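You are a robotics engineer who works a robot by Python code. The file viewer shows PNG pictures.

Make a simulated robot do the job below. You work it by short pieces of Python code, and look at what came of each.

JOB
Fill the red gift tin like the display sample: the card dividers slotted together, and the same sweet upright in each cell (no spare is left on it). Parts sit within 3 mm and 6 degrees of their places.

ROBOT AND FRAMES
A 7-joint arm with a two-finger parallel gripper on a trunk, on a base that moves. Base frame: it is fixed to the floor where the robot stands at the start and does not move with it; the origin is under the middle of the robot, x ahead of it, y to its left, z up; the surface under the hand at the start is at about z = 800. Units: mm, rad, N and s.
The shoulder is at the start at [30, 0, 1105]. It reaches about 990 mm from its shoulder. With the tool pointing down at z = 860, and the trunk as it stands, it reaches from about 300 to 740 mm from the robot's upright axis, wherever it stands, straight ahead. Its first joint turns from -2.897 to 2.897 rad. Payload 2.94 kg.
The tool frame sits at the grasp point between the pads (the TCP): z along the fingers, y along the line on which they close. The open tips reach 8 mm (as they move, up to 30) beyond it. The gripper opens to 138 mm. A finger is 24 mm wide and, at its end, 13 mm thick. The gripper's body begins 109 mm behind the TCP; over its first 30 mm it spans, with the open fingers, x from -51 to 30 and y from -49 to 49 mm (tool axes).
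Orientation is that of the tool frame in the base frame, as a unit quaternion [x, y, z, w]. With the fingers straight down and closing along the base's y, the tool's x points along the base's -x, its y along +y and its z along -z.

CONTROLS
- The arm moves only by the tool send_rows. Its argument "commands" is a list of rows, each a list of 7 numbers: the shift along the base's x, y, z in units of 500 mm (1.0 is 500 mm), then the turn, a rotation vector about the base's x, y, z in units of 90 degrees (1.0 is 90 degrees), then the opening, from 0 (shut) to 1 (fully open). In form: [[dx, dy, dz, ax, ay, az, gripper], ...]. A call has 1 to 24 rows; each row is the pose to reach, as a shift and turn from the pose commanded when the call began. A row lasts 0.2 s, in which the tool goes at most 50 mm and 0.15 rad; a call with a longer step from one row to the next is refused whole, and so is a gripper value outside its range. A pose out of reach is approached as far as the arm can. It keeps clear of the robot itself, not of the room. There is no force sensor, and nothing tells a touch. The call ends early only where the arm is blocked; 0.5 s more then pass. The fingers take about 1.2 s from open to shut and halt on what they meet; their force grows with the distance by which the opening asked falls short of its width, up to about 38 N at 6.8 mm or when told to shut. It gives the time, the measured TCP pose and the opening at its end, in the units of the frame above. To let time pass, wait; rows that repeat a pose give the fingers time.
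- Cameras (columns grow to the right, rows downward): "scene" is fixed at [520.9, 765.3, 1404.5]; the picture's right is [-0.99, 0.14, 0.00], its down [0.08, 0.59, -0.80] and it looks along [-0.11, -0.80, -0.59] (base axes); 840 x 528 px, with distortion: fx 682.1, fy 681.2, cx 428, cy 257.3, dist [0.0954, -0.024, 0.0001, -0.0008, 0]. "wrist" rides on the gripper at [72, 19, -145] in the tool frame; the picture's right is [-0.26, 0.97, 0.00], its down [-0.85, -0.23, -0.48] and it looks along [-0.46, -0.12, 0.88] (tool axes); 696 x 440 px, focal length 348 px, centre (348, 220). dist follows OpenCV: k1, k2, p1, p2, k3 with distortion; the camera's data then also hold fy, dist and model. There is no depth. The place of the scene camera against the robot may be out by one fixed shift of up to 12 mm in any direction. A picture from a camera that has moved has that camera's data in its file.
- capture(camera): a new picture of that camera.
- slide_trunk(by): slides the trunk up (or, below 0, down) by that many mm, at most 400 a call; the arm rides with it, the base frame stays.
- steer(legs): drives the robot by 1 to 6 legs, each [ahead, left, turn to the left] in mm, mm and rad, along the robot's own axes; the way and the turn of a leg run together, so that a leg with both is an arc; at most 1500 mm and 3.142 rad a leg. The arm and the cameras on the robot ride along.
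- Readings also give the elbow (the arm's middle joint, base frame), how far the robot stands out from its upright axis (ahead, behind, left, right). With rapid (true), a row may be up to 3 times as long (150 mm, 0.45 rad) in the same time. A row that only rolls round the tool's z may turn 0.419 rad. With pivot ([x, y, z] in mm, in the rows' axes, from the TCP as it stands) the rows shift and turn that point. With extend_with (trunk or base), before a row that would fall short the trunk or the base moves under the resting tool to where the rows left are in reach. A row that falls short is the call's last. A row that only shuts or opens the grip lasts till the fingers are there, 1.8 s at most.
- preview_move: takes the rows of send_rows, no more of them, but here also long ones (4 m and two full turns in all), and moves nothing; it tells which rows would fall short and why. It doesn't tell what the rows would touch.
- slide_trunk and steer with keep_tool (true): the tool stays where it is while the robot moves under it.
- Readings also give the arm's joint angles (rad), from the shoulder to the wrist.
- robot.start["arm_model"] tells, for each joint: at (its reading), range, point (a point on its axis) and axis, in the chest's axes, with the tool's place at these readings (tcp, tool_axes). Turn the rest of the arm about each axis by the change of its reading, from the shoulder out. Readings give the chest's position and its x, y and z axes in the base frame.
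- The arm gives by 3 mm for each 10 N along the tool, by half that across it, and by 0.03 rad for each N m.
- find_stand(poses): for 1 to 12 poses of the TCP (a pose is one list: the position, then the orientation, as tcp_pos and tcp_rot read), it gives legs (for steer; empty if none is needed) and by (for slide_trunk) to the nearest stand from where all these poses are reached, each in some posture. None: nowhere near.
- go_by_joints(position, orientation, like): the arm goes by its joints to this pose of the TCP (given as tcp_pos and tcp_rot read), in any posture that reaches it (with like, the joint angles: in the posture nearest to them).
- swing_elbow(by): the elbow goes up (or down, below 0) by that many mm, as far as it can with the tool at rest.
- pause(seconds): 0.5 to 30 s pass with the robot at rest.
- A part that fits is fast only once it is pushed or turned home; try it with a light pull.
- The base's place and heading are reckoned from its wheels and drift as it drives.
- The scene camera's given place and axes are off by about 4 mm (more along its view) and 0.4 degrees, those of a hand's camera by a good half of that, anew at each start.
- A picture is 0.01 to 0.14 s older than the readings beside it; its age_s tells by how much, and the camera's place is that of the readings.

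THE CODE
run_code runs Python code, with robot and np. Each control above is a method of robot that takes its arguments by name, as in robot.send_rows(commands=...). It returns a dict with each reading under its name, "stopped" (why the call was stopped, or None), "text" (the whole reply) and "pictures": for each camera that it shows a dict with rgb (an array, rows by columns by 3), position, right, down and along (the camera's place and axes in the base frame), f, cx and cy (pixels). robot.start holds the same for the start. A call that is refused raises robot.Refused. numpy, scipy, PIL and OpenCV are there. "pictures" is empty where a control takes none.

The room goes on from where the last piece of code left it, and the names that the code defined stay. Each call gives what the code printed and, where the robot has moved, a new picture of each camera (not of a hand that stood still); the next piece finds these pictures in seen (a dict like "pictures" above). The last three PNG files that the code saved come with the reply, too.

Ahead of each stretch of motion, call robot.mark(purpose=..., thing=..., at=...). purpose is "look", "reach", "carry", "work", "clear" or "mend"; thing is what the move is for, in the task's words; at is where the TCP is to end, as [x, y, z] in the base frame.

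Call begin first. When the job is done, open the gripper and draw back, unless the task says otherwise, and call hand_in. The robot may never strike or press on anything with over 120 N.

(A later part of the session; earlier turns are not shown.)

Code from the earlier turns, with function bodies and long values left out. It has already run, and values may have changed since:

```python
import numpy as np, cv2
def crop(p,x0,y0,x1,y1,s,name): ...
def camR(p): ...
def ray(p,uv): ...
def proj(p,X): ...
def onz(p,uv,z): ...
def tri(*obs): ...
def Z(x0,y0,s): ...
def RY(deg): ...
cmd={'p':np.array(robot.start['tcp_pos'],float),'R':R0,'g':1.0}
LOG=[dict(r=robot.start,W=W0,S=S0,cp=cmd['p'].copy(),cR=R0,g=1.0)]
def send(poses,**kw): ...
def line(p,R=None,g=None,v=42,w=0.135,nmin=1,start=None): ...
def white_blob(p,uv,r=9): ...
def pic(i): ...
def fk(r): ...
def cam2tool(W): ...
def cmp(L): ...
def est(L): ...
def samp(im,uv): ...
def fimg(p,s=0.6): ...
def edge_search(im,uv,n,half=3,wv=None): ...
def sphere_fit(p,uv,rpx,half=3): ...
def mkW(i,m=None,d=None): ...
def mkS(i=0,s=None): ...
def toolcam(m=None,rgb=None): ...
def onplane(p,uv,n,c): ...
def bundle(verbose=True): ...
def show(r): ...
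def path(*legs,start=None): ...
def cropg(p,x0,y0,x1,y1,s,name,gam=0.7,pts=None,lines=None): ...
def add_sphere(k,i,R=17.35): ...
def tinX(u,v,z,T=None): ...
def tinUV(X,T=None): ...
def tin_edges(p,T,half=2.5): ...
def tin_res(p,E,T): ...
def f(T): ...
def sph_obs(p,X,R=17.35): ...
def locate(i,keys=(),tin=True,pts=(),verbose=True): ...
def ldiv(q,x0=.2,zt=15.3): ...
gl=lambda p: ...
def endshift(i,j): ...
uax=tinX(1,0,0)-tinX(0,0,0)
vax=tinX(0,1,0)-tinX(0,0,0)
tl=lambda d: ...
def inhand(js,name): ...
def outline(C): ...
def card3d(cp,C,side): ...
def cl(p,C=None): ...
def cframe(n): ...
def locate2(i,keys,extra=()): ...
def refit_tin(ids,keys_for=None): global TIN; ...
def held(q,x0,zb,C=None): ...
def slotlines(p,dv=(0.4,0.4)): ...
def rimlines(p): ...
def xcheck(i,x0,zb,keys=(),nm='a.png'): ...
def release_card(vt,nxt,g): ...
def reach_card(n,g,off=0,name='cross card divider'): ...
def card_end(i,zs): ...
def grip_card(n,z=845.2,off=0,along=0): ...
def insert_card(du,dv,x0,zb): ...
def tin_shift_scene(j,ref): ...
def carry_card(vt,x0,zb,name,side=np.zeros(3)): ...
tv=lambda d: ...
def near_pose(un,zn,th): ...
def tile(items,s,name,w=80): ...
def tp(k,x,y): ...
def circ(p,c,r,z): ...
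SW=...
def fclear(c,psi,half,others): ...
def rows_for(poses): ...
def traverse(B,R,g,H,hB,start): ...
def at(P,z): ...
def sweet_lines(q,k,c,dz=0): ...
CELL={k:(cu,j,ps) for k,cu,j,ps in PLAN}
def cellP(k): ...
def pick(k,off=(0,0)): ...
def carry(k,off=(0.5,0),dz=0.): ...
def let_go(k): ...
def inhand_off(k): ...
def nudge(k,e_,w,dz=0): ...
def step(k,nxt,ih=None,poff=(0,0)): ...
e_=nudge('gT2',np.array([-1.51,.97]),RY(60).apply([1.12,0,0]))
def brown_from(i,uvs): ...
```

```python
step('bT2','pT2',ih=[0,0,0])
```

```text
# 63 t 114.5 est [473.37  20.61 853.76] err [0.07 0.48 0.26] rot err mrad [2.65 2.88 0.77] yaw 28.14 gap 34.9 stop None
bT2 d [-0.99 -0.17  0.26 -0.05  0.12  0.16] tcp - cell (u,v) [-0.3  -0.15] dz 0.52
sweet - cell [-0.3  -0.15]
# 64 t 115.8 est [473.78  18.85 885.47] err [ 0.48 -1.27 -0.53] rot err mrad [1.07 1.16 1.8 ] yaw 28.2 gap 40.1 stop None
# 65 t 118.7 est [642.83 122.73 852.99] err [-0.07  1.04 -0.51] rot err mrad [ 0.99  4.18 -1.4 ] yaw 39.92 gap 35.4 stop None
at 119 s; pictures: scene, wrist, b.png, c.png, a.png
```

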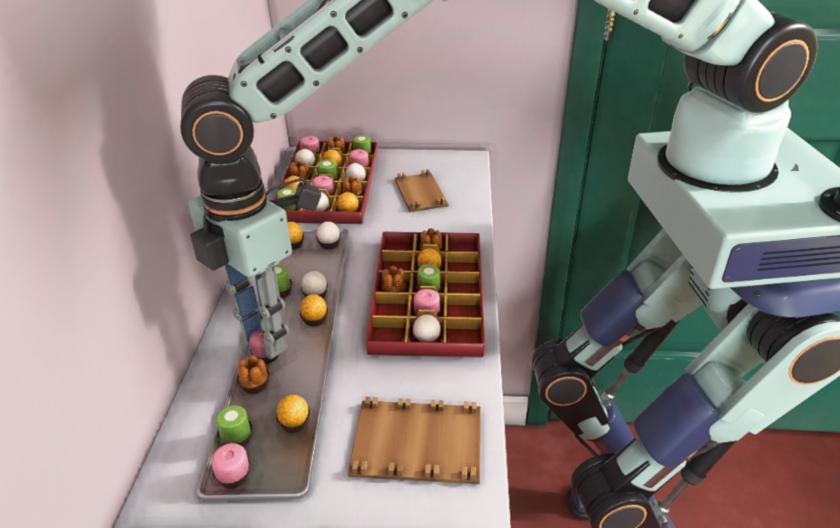

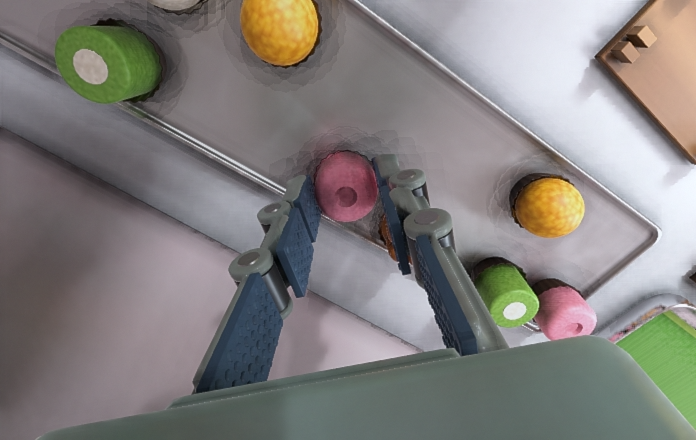

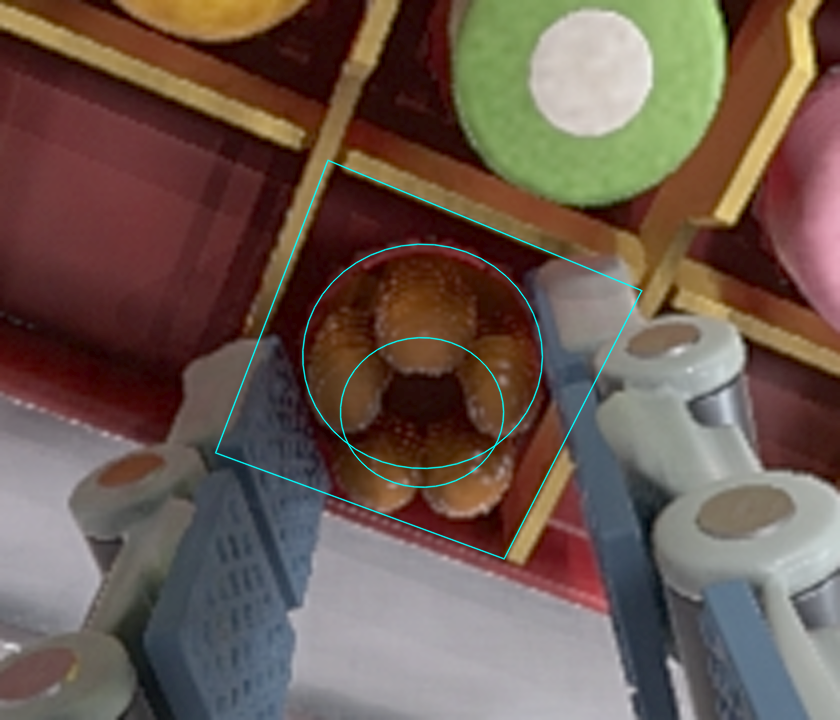

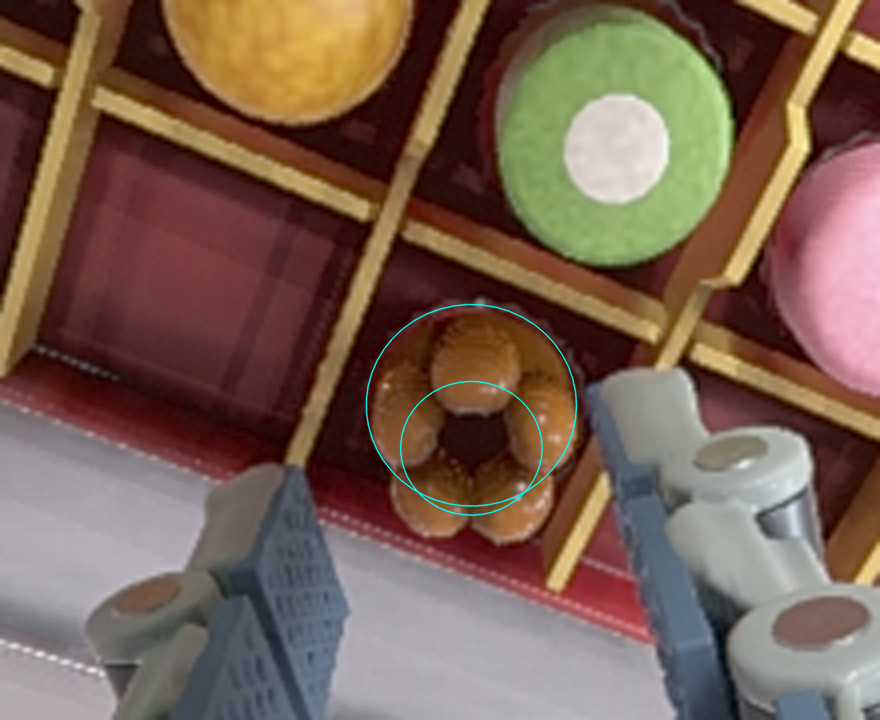

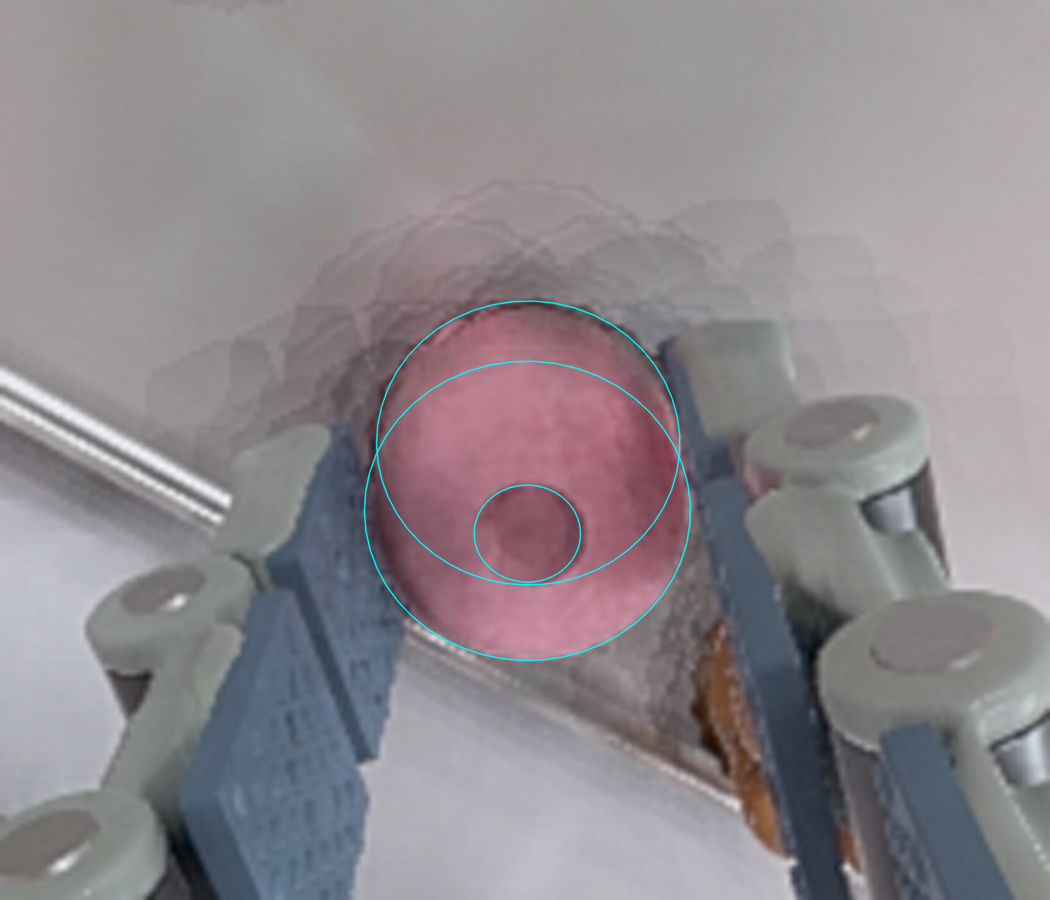

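```python
print(brown_from(49,[(0,0)])*0, brown_from(62,[(384,297),(398,285),(417,295),(408,311),(390,311)]))
step('pT2','bT3',ih=[0,0,0])
```

```text
[0. 0. 0.] [655.06 169.99 833.  ]
# 66 t 122.0 est [456.77 -74.92 854.51] err [-0.03  0.33  1.01] rot err mrad [-3.03  1.14  1.2 ] yaw 35.07 gap 35.4 stop None
pT2 d [-0.69  0.42 -0.02  0.22  0.04 -0.05] tcp - cell (u,v) [-0.18  0.33] dz 0.98
sweet - cell [-0.18  0.33]
# 67 t 123.3 est [457.47 -75.3  887.85] err [ 0.67 -0.04  1.85] rot err mrad [-3.73 -0.47 -0.01] yaw 35.0 gap 39.9 stop None
# 68 t 126.6 est [653.82 170.34 854.54] err [0.22 0.24 1.04] rot err mrad [ 1.14 -3.45  3.71] yaw 28.31 gap 34.9 stop None
at 127 s; pictures: scene, wrist, b.png, c.png, a.png
```

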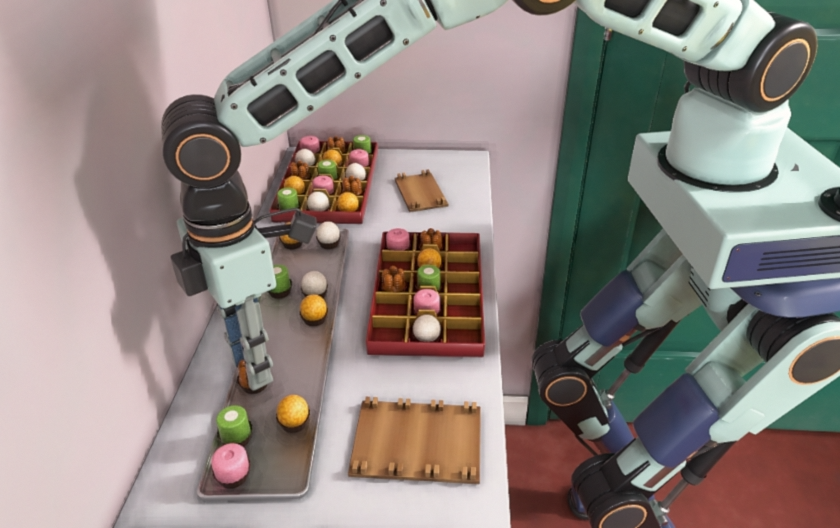

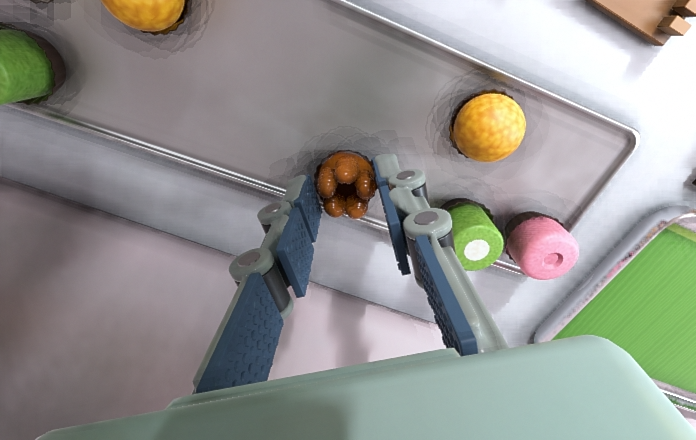

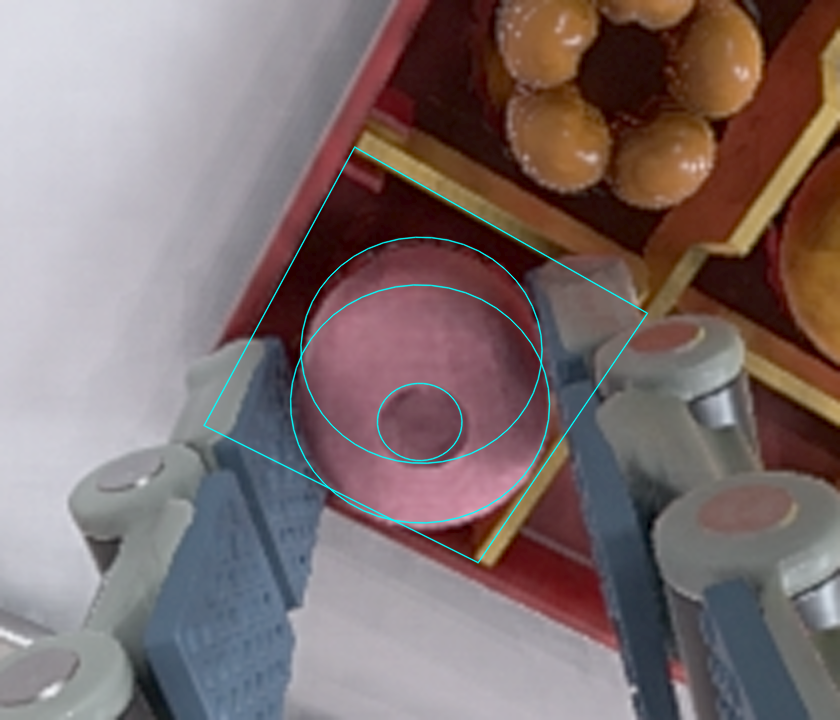

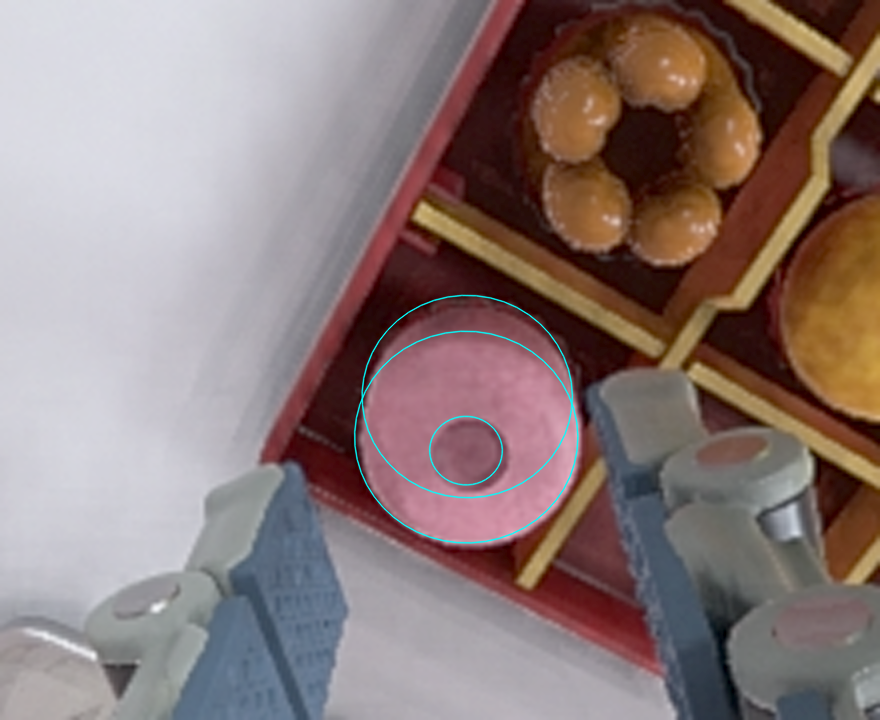

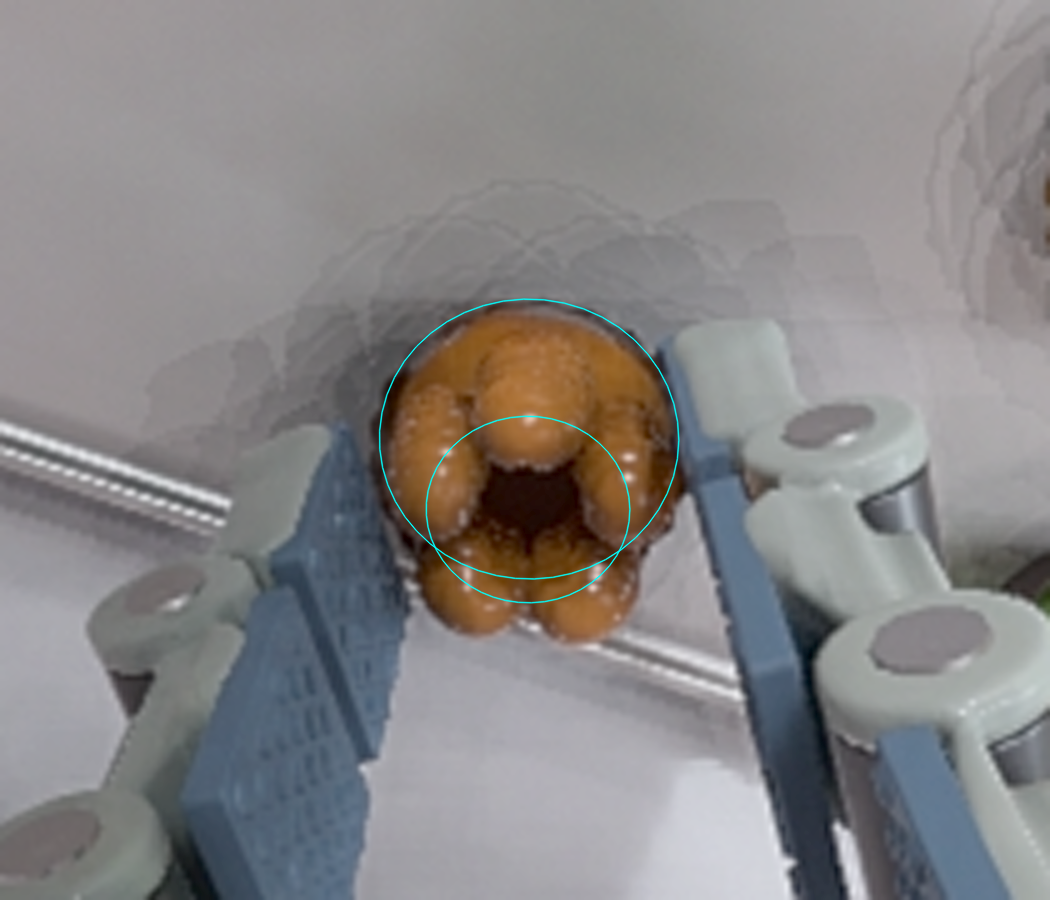

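```python
step('bT3','oT3',ih=[-.4,0,0])
```

```text
# 69 t 129.7 est [385.91  84.56 854.28] err [0.1  0.44 0.78] rot err mrad [ 1.16 -1.29  3.83] yaw 28.32 gap 34.9 stop None
bT3 d [-0.69  0.37  0.11  0.27 -0.04 -0.23] tcp - cell (u,v) [-0.37  0.16] dz 0.89
sweet - cell [-0.06  0.41]
# 70 t 131.0 est [385.34  85.86 886.67] err [-0.46  1.74  0.67] rot err mrad [ 1.65 -3.1   3.55] yaw 28.3 gap 39.6 stop None
# 71 t 133.9 est [583.34  61.42 852.47] err [ 0.12 -1.54  0.17] rot err mrad [-0.32  0.44 -2.87] yaw 49.84 gap 35.3 stop None
at 134 s; pictures: scene, wrist, b.png, c.png, a.png
```

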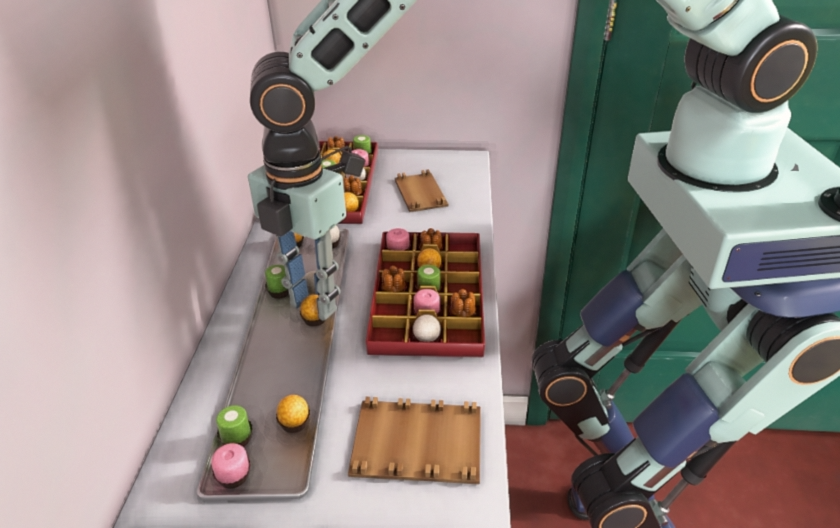

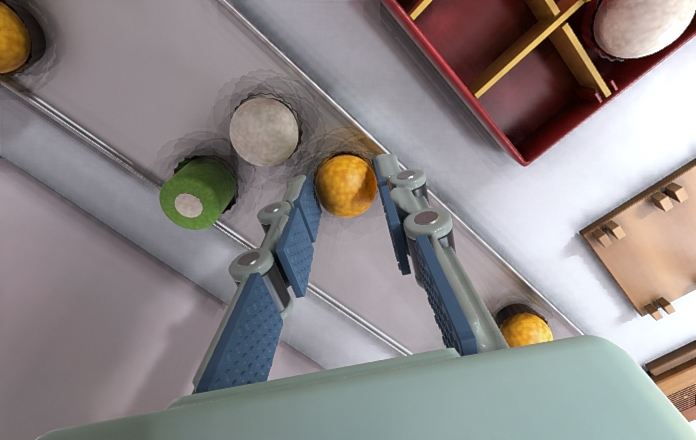

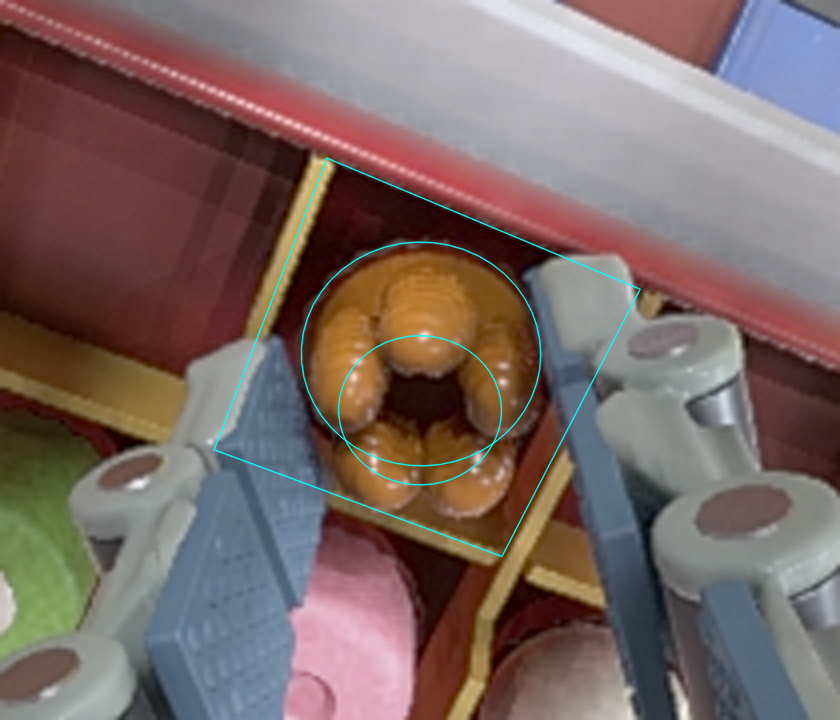

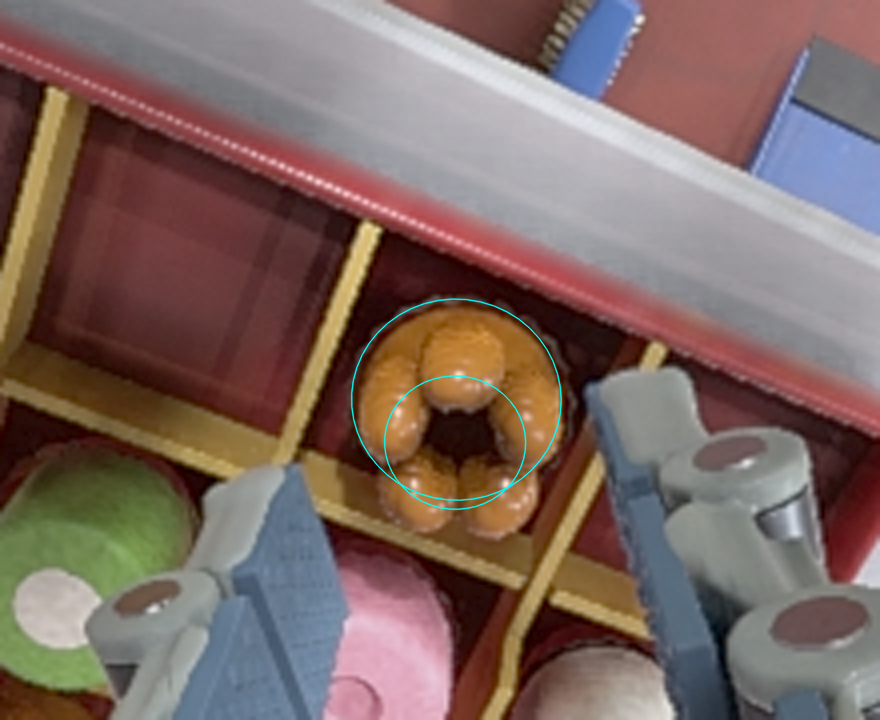

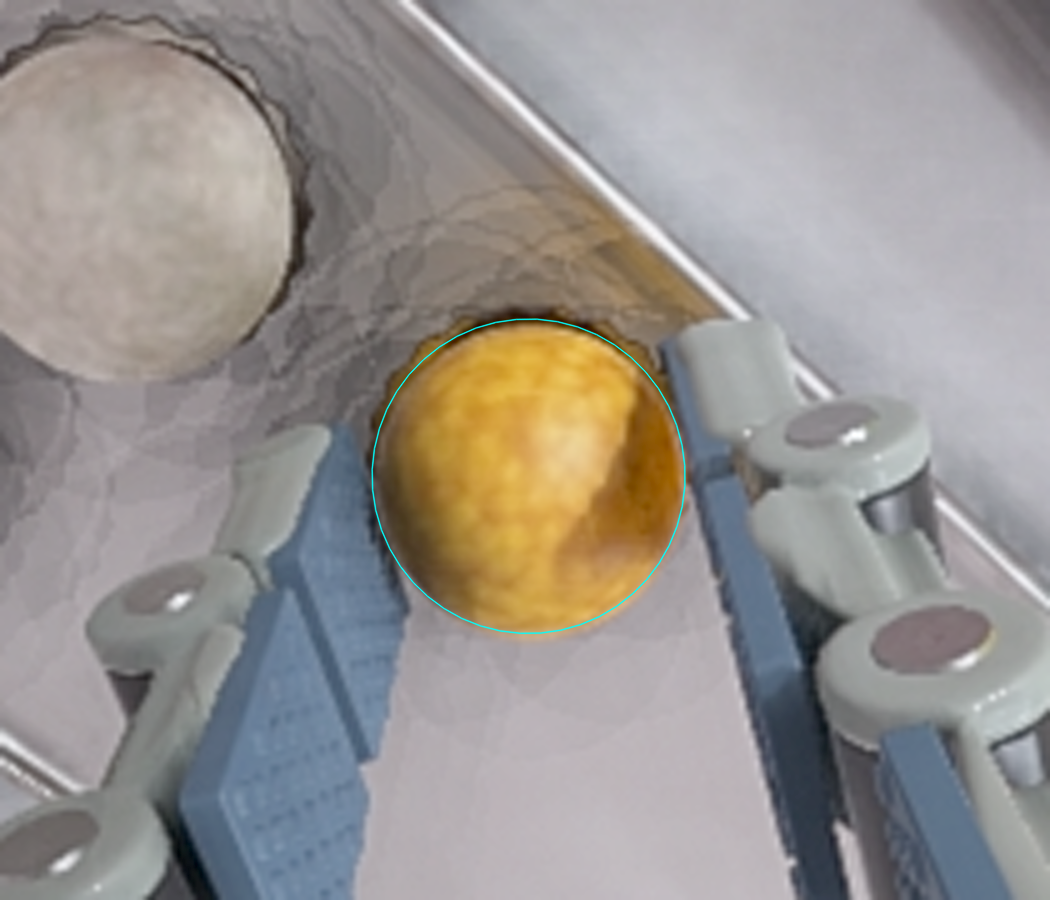

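```python
step('oT3','wT1')
```

```text
oT3 in hand [-0.57  0.06] pred [-1.1   1.08]
# 72 t 136.0 est [480.83  67.83 852.38] err [-0.24  0.34  0.08] rot err mrad [-1.66  3.17  2.29] yaw 35.13 gap 35.3 stop None
oT3 d [ 0.13  0.1   0.39  0.12  0.09 -0.32] tcp - cell (u,v) [ 0.07 -0.28] dz 0.48
sweet - cell [0.47 0.13]
# 73 t 137.3 est [480.64  68.48 885.61] err [-0.43  1.   -0.39] rot err mrad [-2.43  0.68  1.38] yaw 35.08 gap 40.1 stop None
# 74 t 140.0 est [ 560.77 -109.65  853.53] err [ 0.63 -0.52  1.23] rot err mrad [-1.11  1.68  1.03] yaw 35.06 gap 34.0 stop None
at 140 s; pictures: scene, wrist, b.png, c.png, a.png
```

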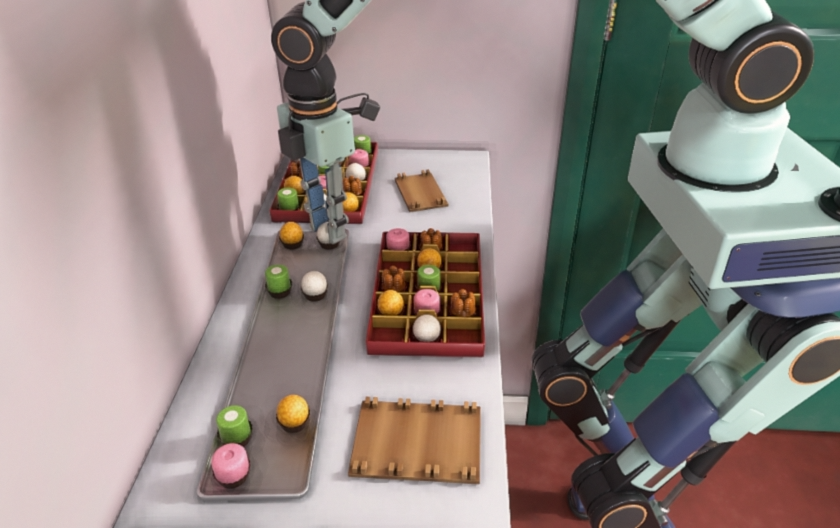

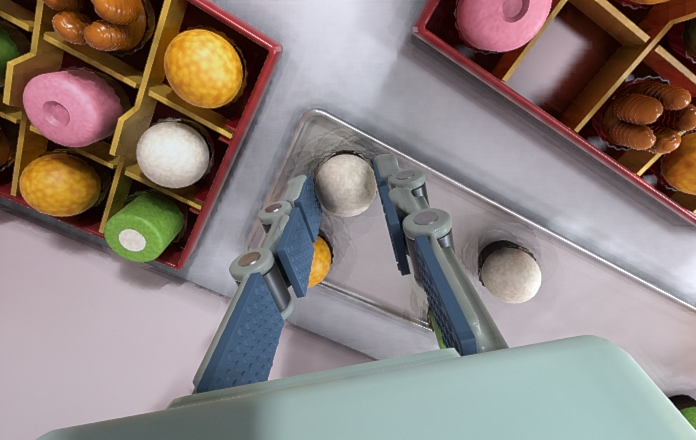

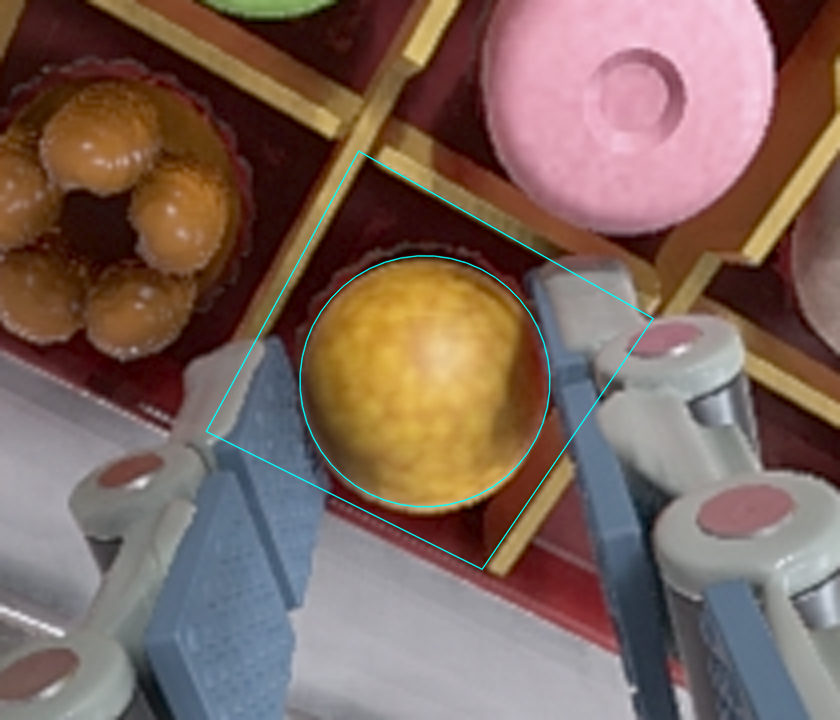

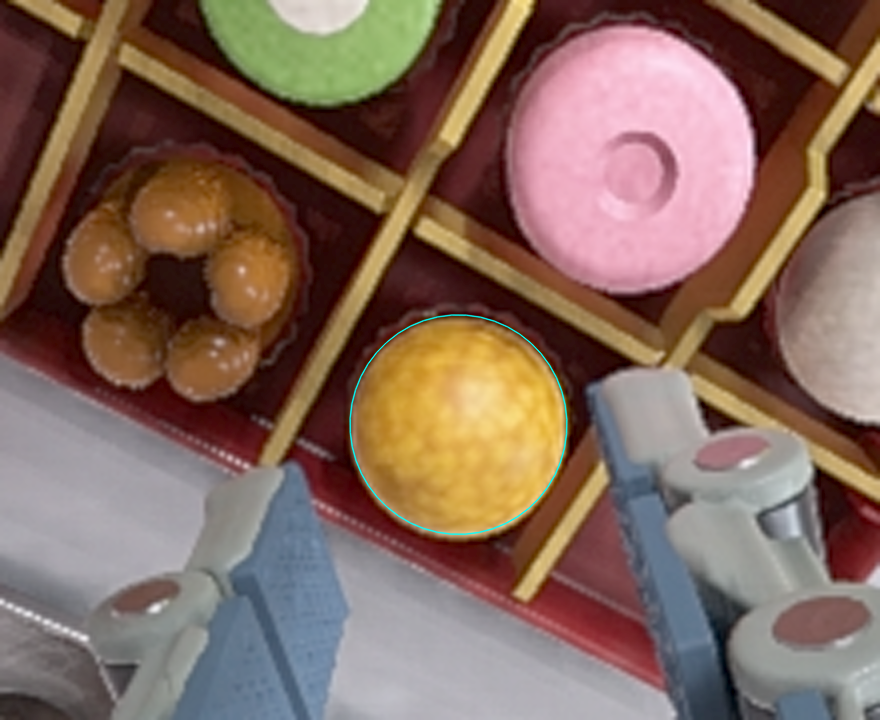

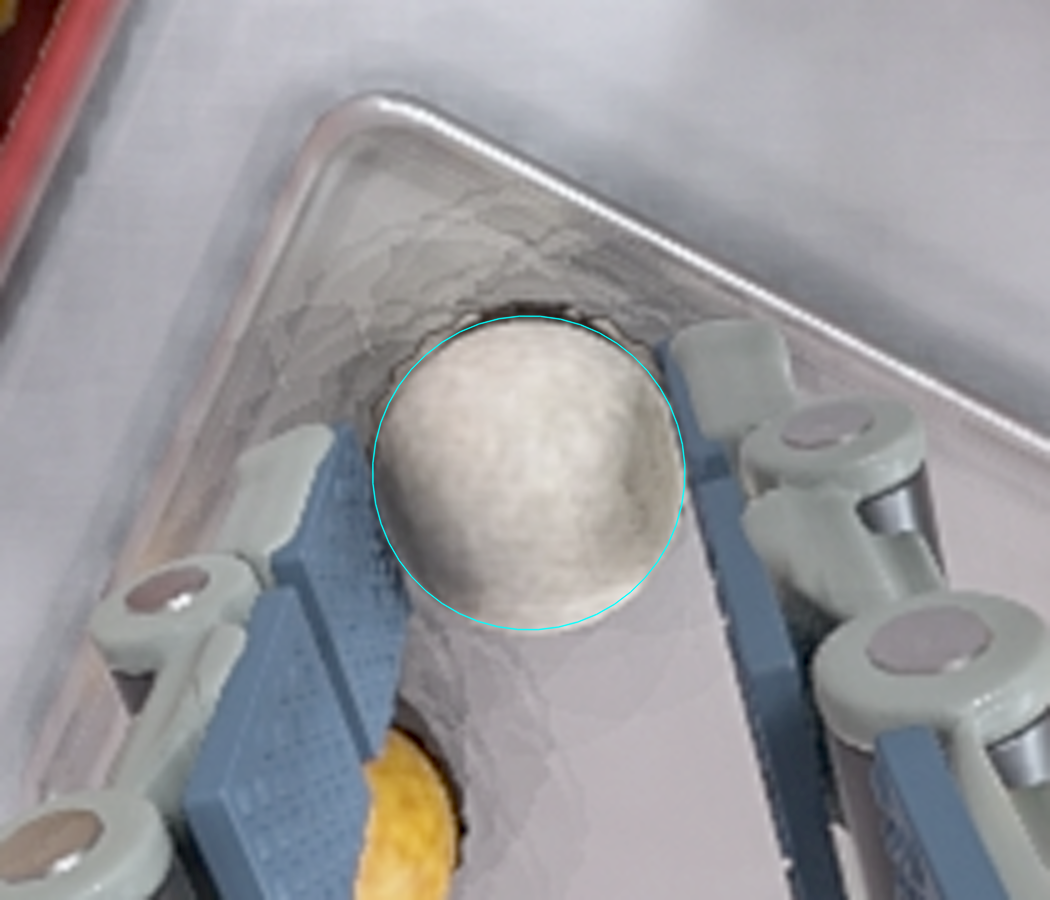

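```python
step('wT1','gT1')
```

```text
wT1 in hand [-0.69  0.03] pred [0.22 0.79]
# 75 t 142.4 est [463.58 -28.13 852.68] err [-0.91 -0.17  0.38] rot err mrad [-1.24  2.81  0.52] yaw 35.03 gap 34.0 stop None
wT1 d [-0.33  0.37  0.15  0.06 -0.03  0.28] tcp - cell (u,v) [-1.07 -0.79] dz 0.52
sweet - cell [-0.59 -0.31]
# 76 t 143.7 est [465.25 -27.29 886.37] err [0.77 0.67 0.37] rot err mrad [-1.41  1.84  1.29] yaw 35.07 gap 39.7 stop None
# 77 t 146.1 est [630.77  -0.7  854.16] err [-0.48  1.04  0.66] rot err mrad [ 0.8  -0.72  1.21] yaw 25.07 gap 34.7 stop None
at 146 s; pictures: scene, wrist, b.png, c.png, a.png
```

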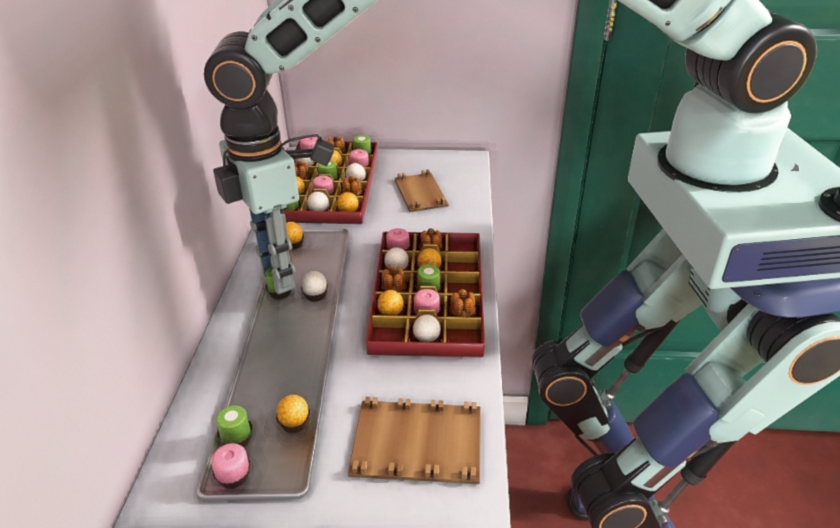

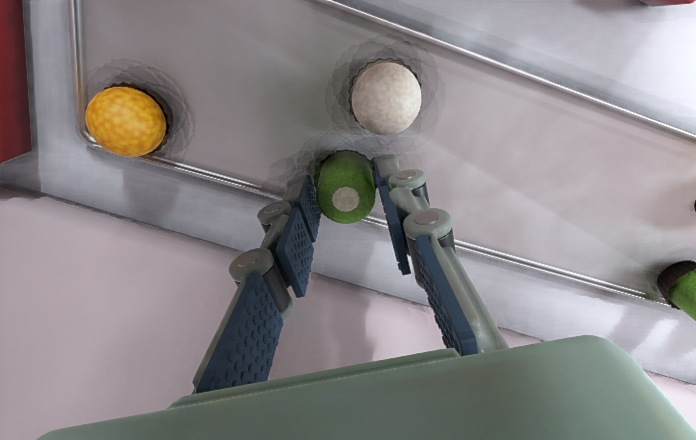

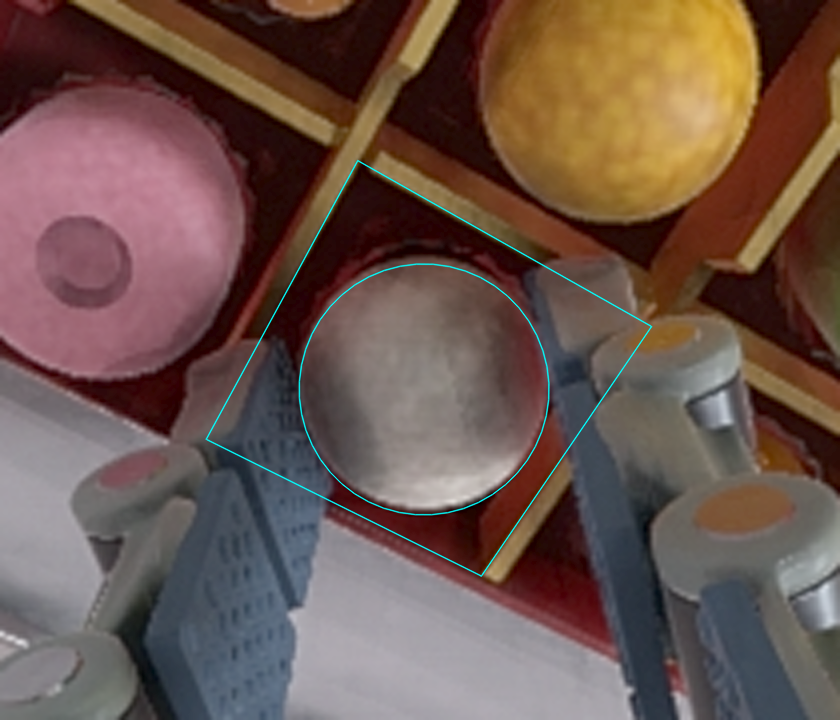

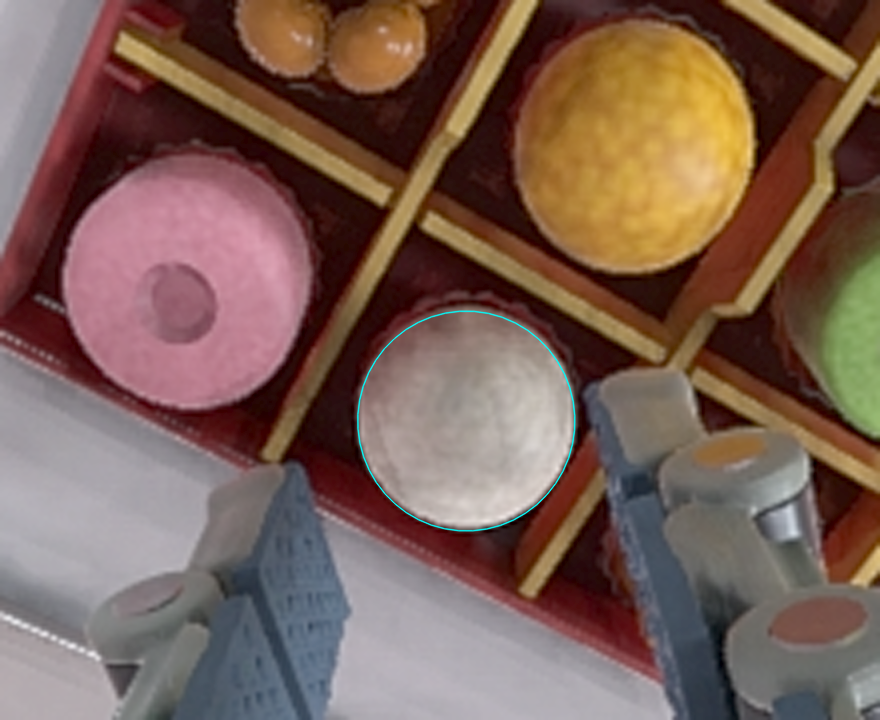

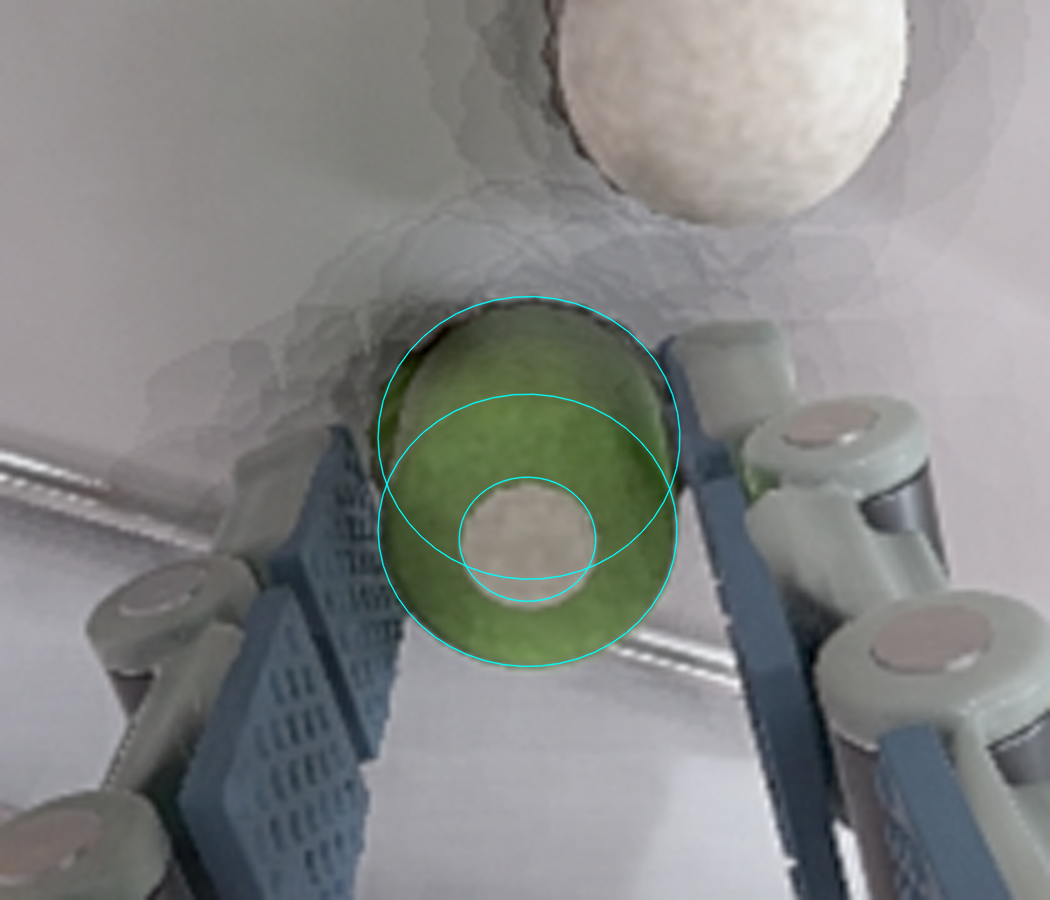

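```python
step('gT1','wT2')
```

```text
gT1 in hand [-0.76 -0.01] pred [ 0.01 -1.14]
# 78 t 149.2 est [360.48 -60.16 854.59] err [-0.32 -0.96  1.09] rot err mrad [-1.87  0.09 -4.22] yaw 34.76 gap 34.7 stop None
gT1 d [-0.86  0.18 -0.45  0.2   0.16 -0.04] tcp - cell (u,v) [-0.9  -1.79] dz 0.64
sweet - cell [-0.37 -1.26]
# 79 t 150.5 est [360.45 -60.36 886.38] err [-0.34 -1.16  0.38] rot err mrad [-2.81 -0.81 -4.09] yaw 34.77 gap 39.8 stop None
# 80 t 153.3 est [581.65  12.74 853.46] err [-0.48  1.14  1.16] rot err mrad [-2.21  3.04  1.75] yaw 35.1 gap 34.7 stop None
at 153 s; pictures: scene, wrist, b.png, c.png, a.png
```

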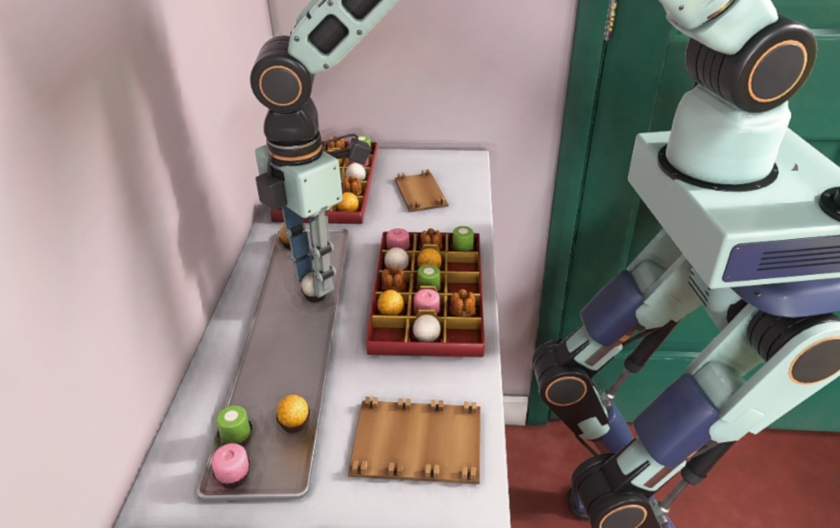

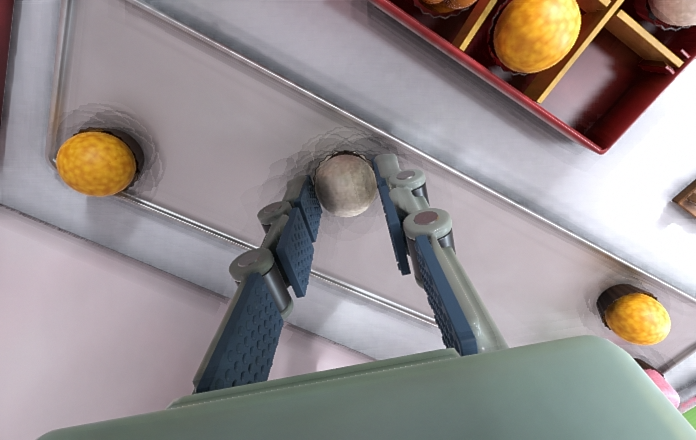

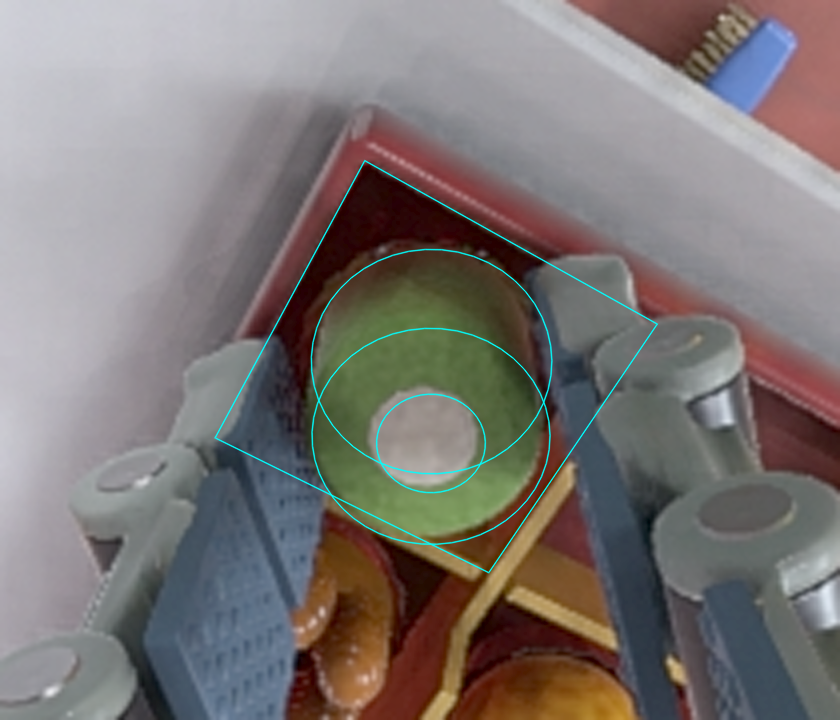

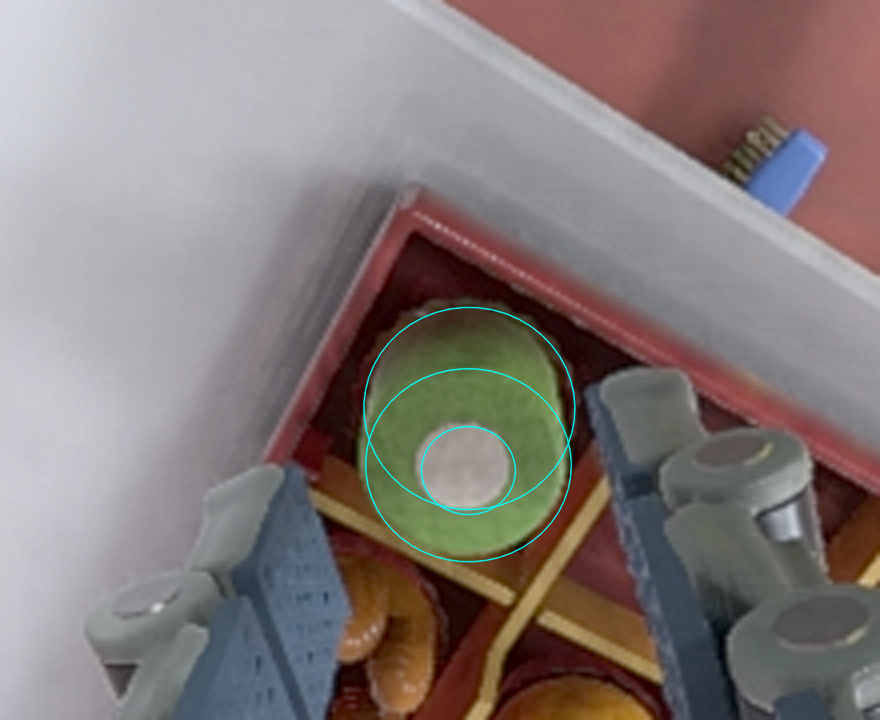

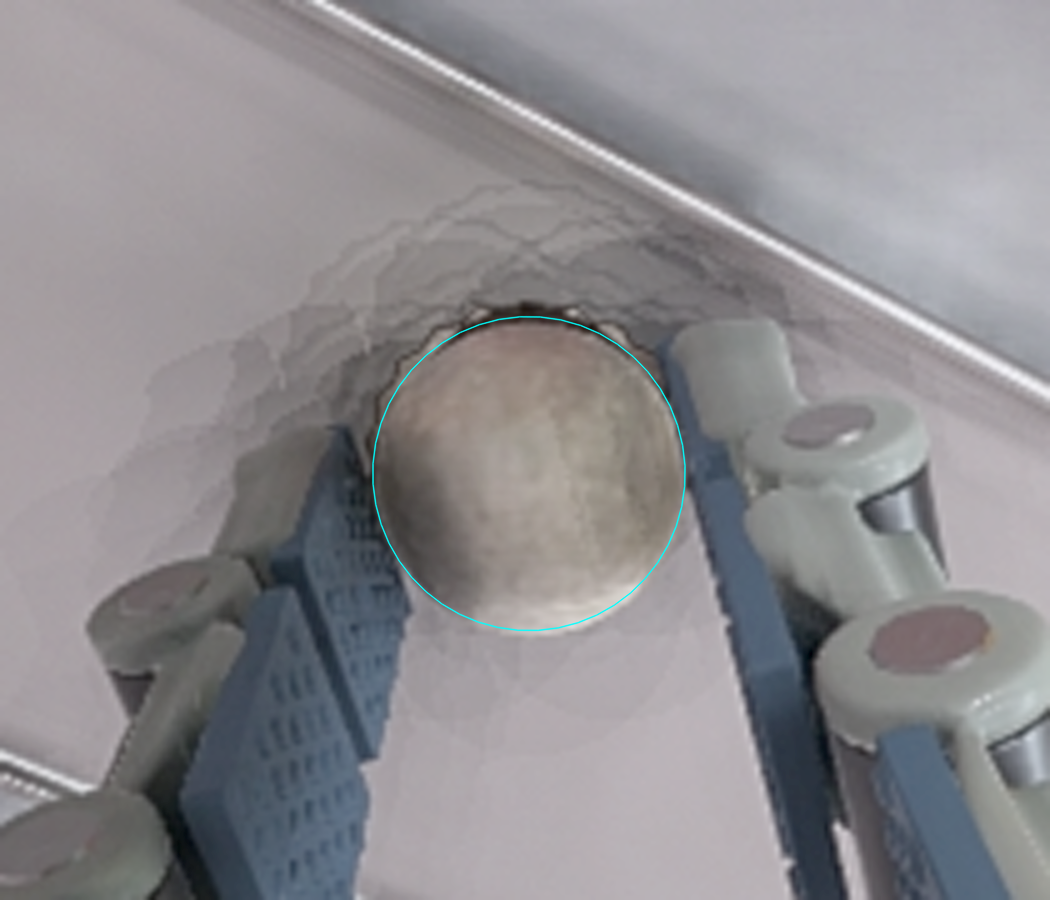

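```python
step('wT2','gT3')
```

```text
wT2 in hand [-0.71 -0.11] pred [ 0.26 -1.21]
# 81 t 156.0 est [375.24  36.62 852.73] err [-2.09  0.41  0.43] rot err mrad [-2.86  3.49  1.25] yaw 35.07 gap 34.7 stop None
wT2 d [-0.94  0.56  0.3   0.25 -0.02 -0.01] tcp - cell (u,v) [-3.   -0.36] dz 0.73
sweet - cell [-2.5   0.14]
# 82 t 156.5 est [379.15  37.16 853.54] err [-0.38  1.45  1.24] rot err mrad [-1.77  1.61  0.66] yaw 35.04 gap 34.7 stop None
after nudge [0.95 0.31]
# 83 t 157.8 est [378.63  35.12 889.04] err [-0.9  -0.58  3.04] rot err mrad [-1.28 -0.46  2.27] yaw 35.13 gap 40.1 stop None
# 84 t 161.4 est [666.31 249.63 854.64] err [-1.34  0.93  1.14] rot err mrad [ 2.86  0.27 -2.83] yaw 54.84 gap 34.8 stop None
at 161 s; pictures: scene, wrist, b.png, c.png, a.png
```

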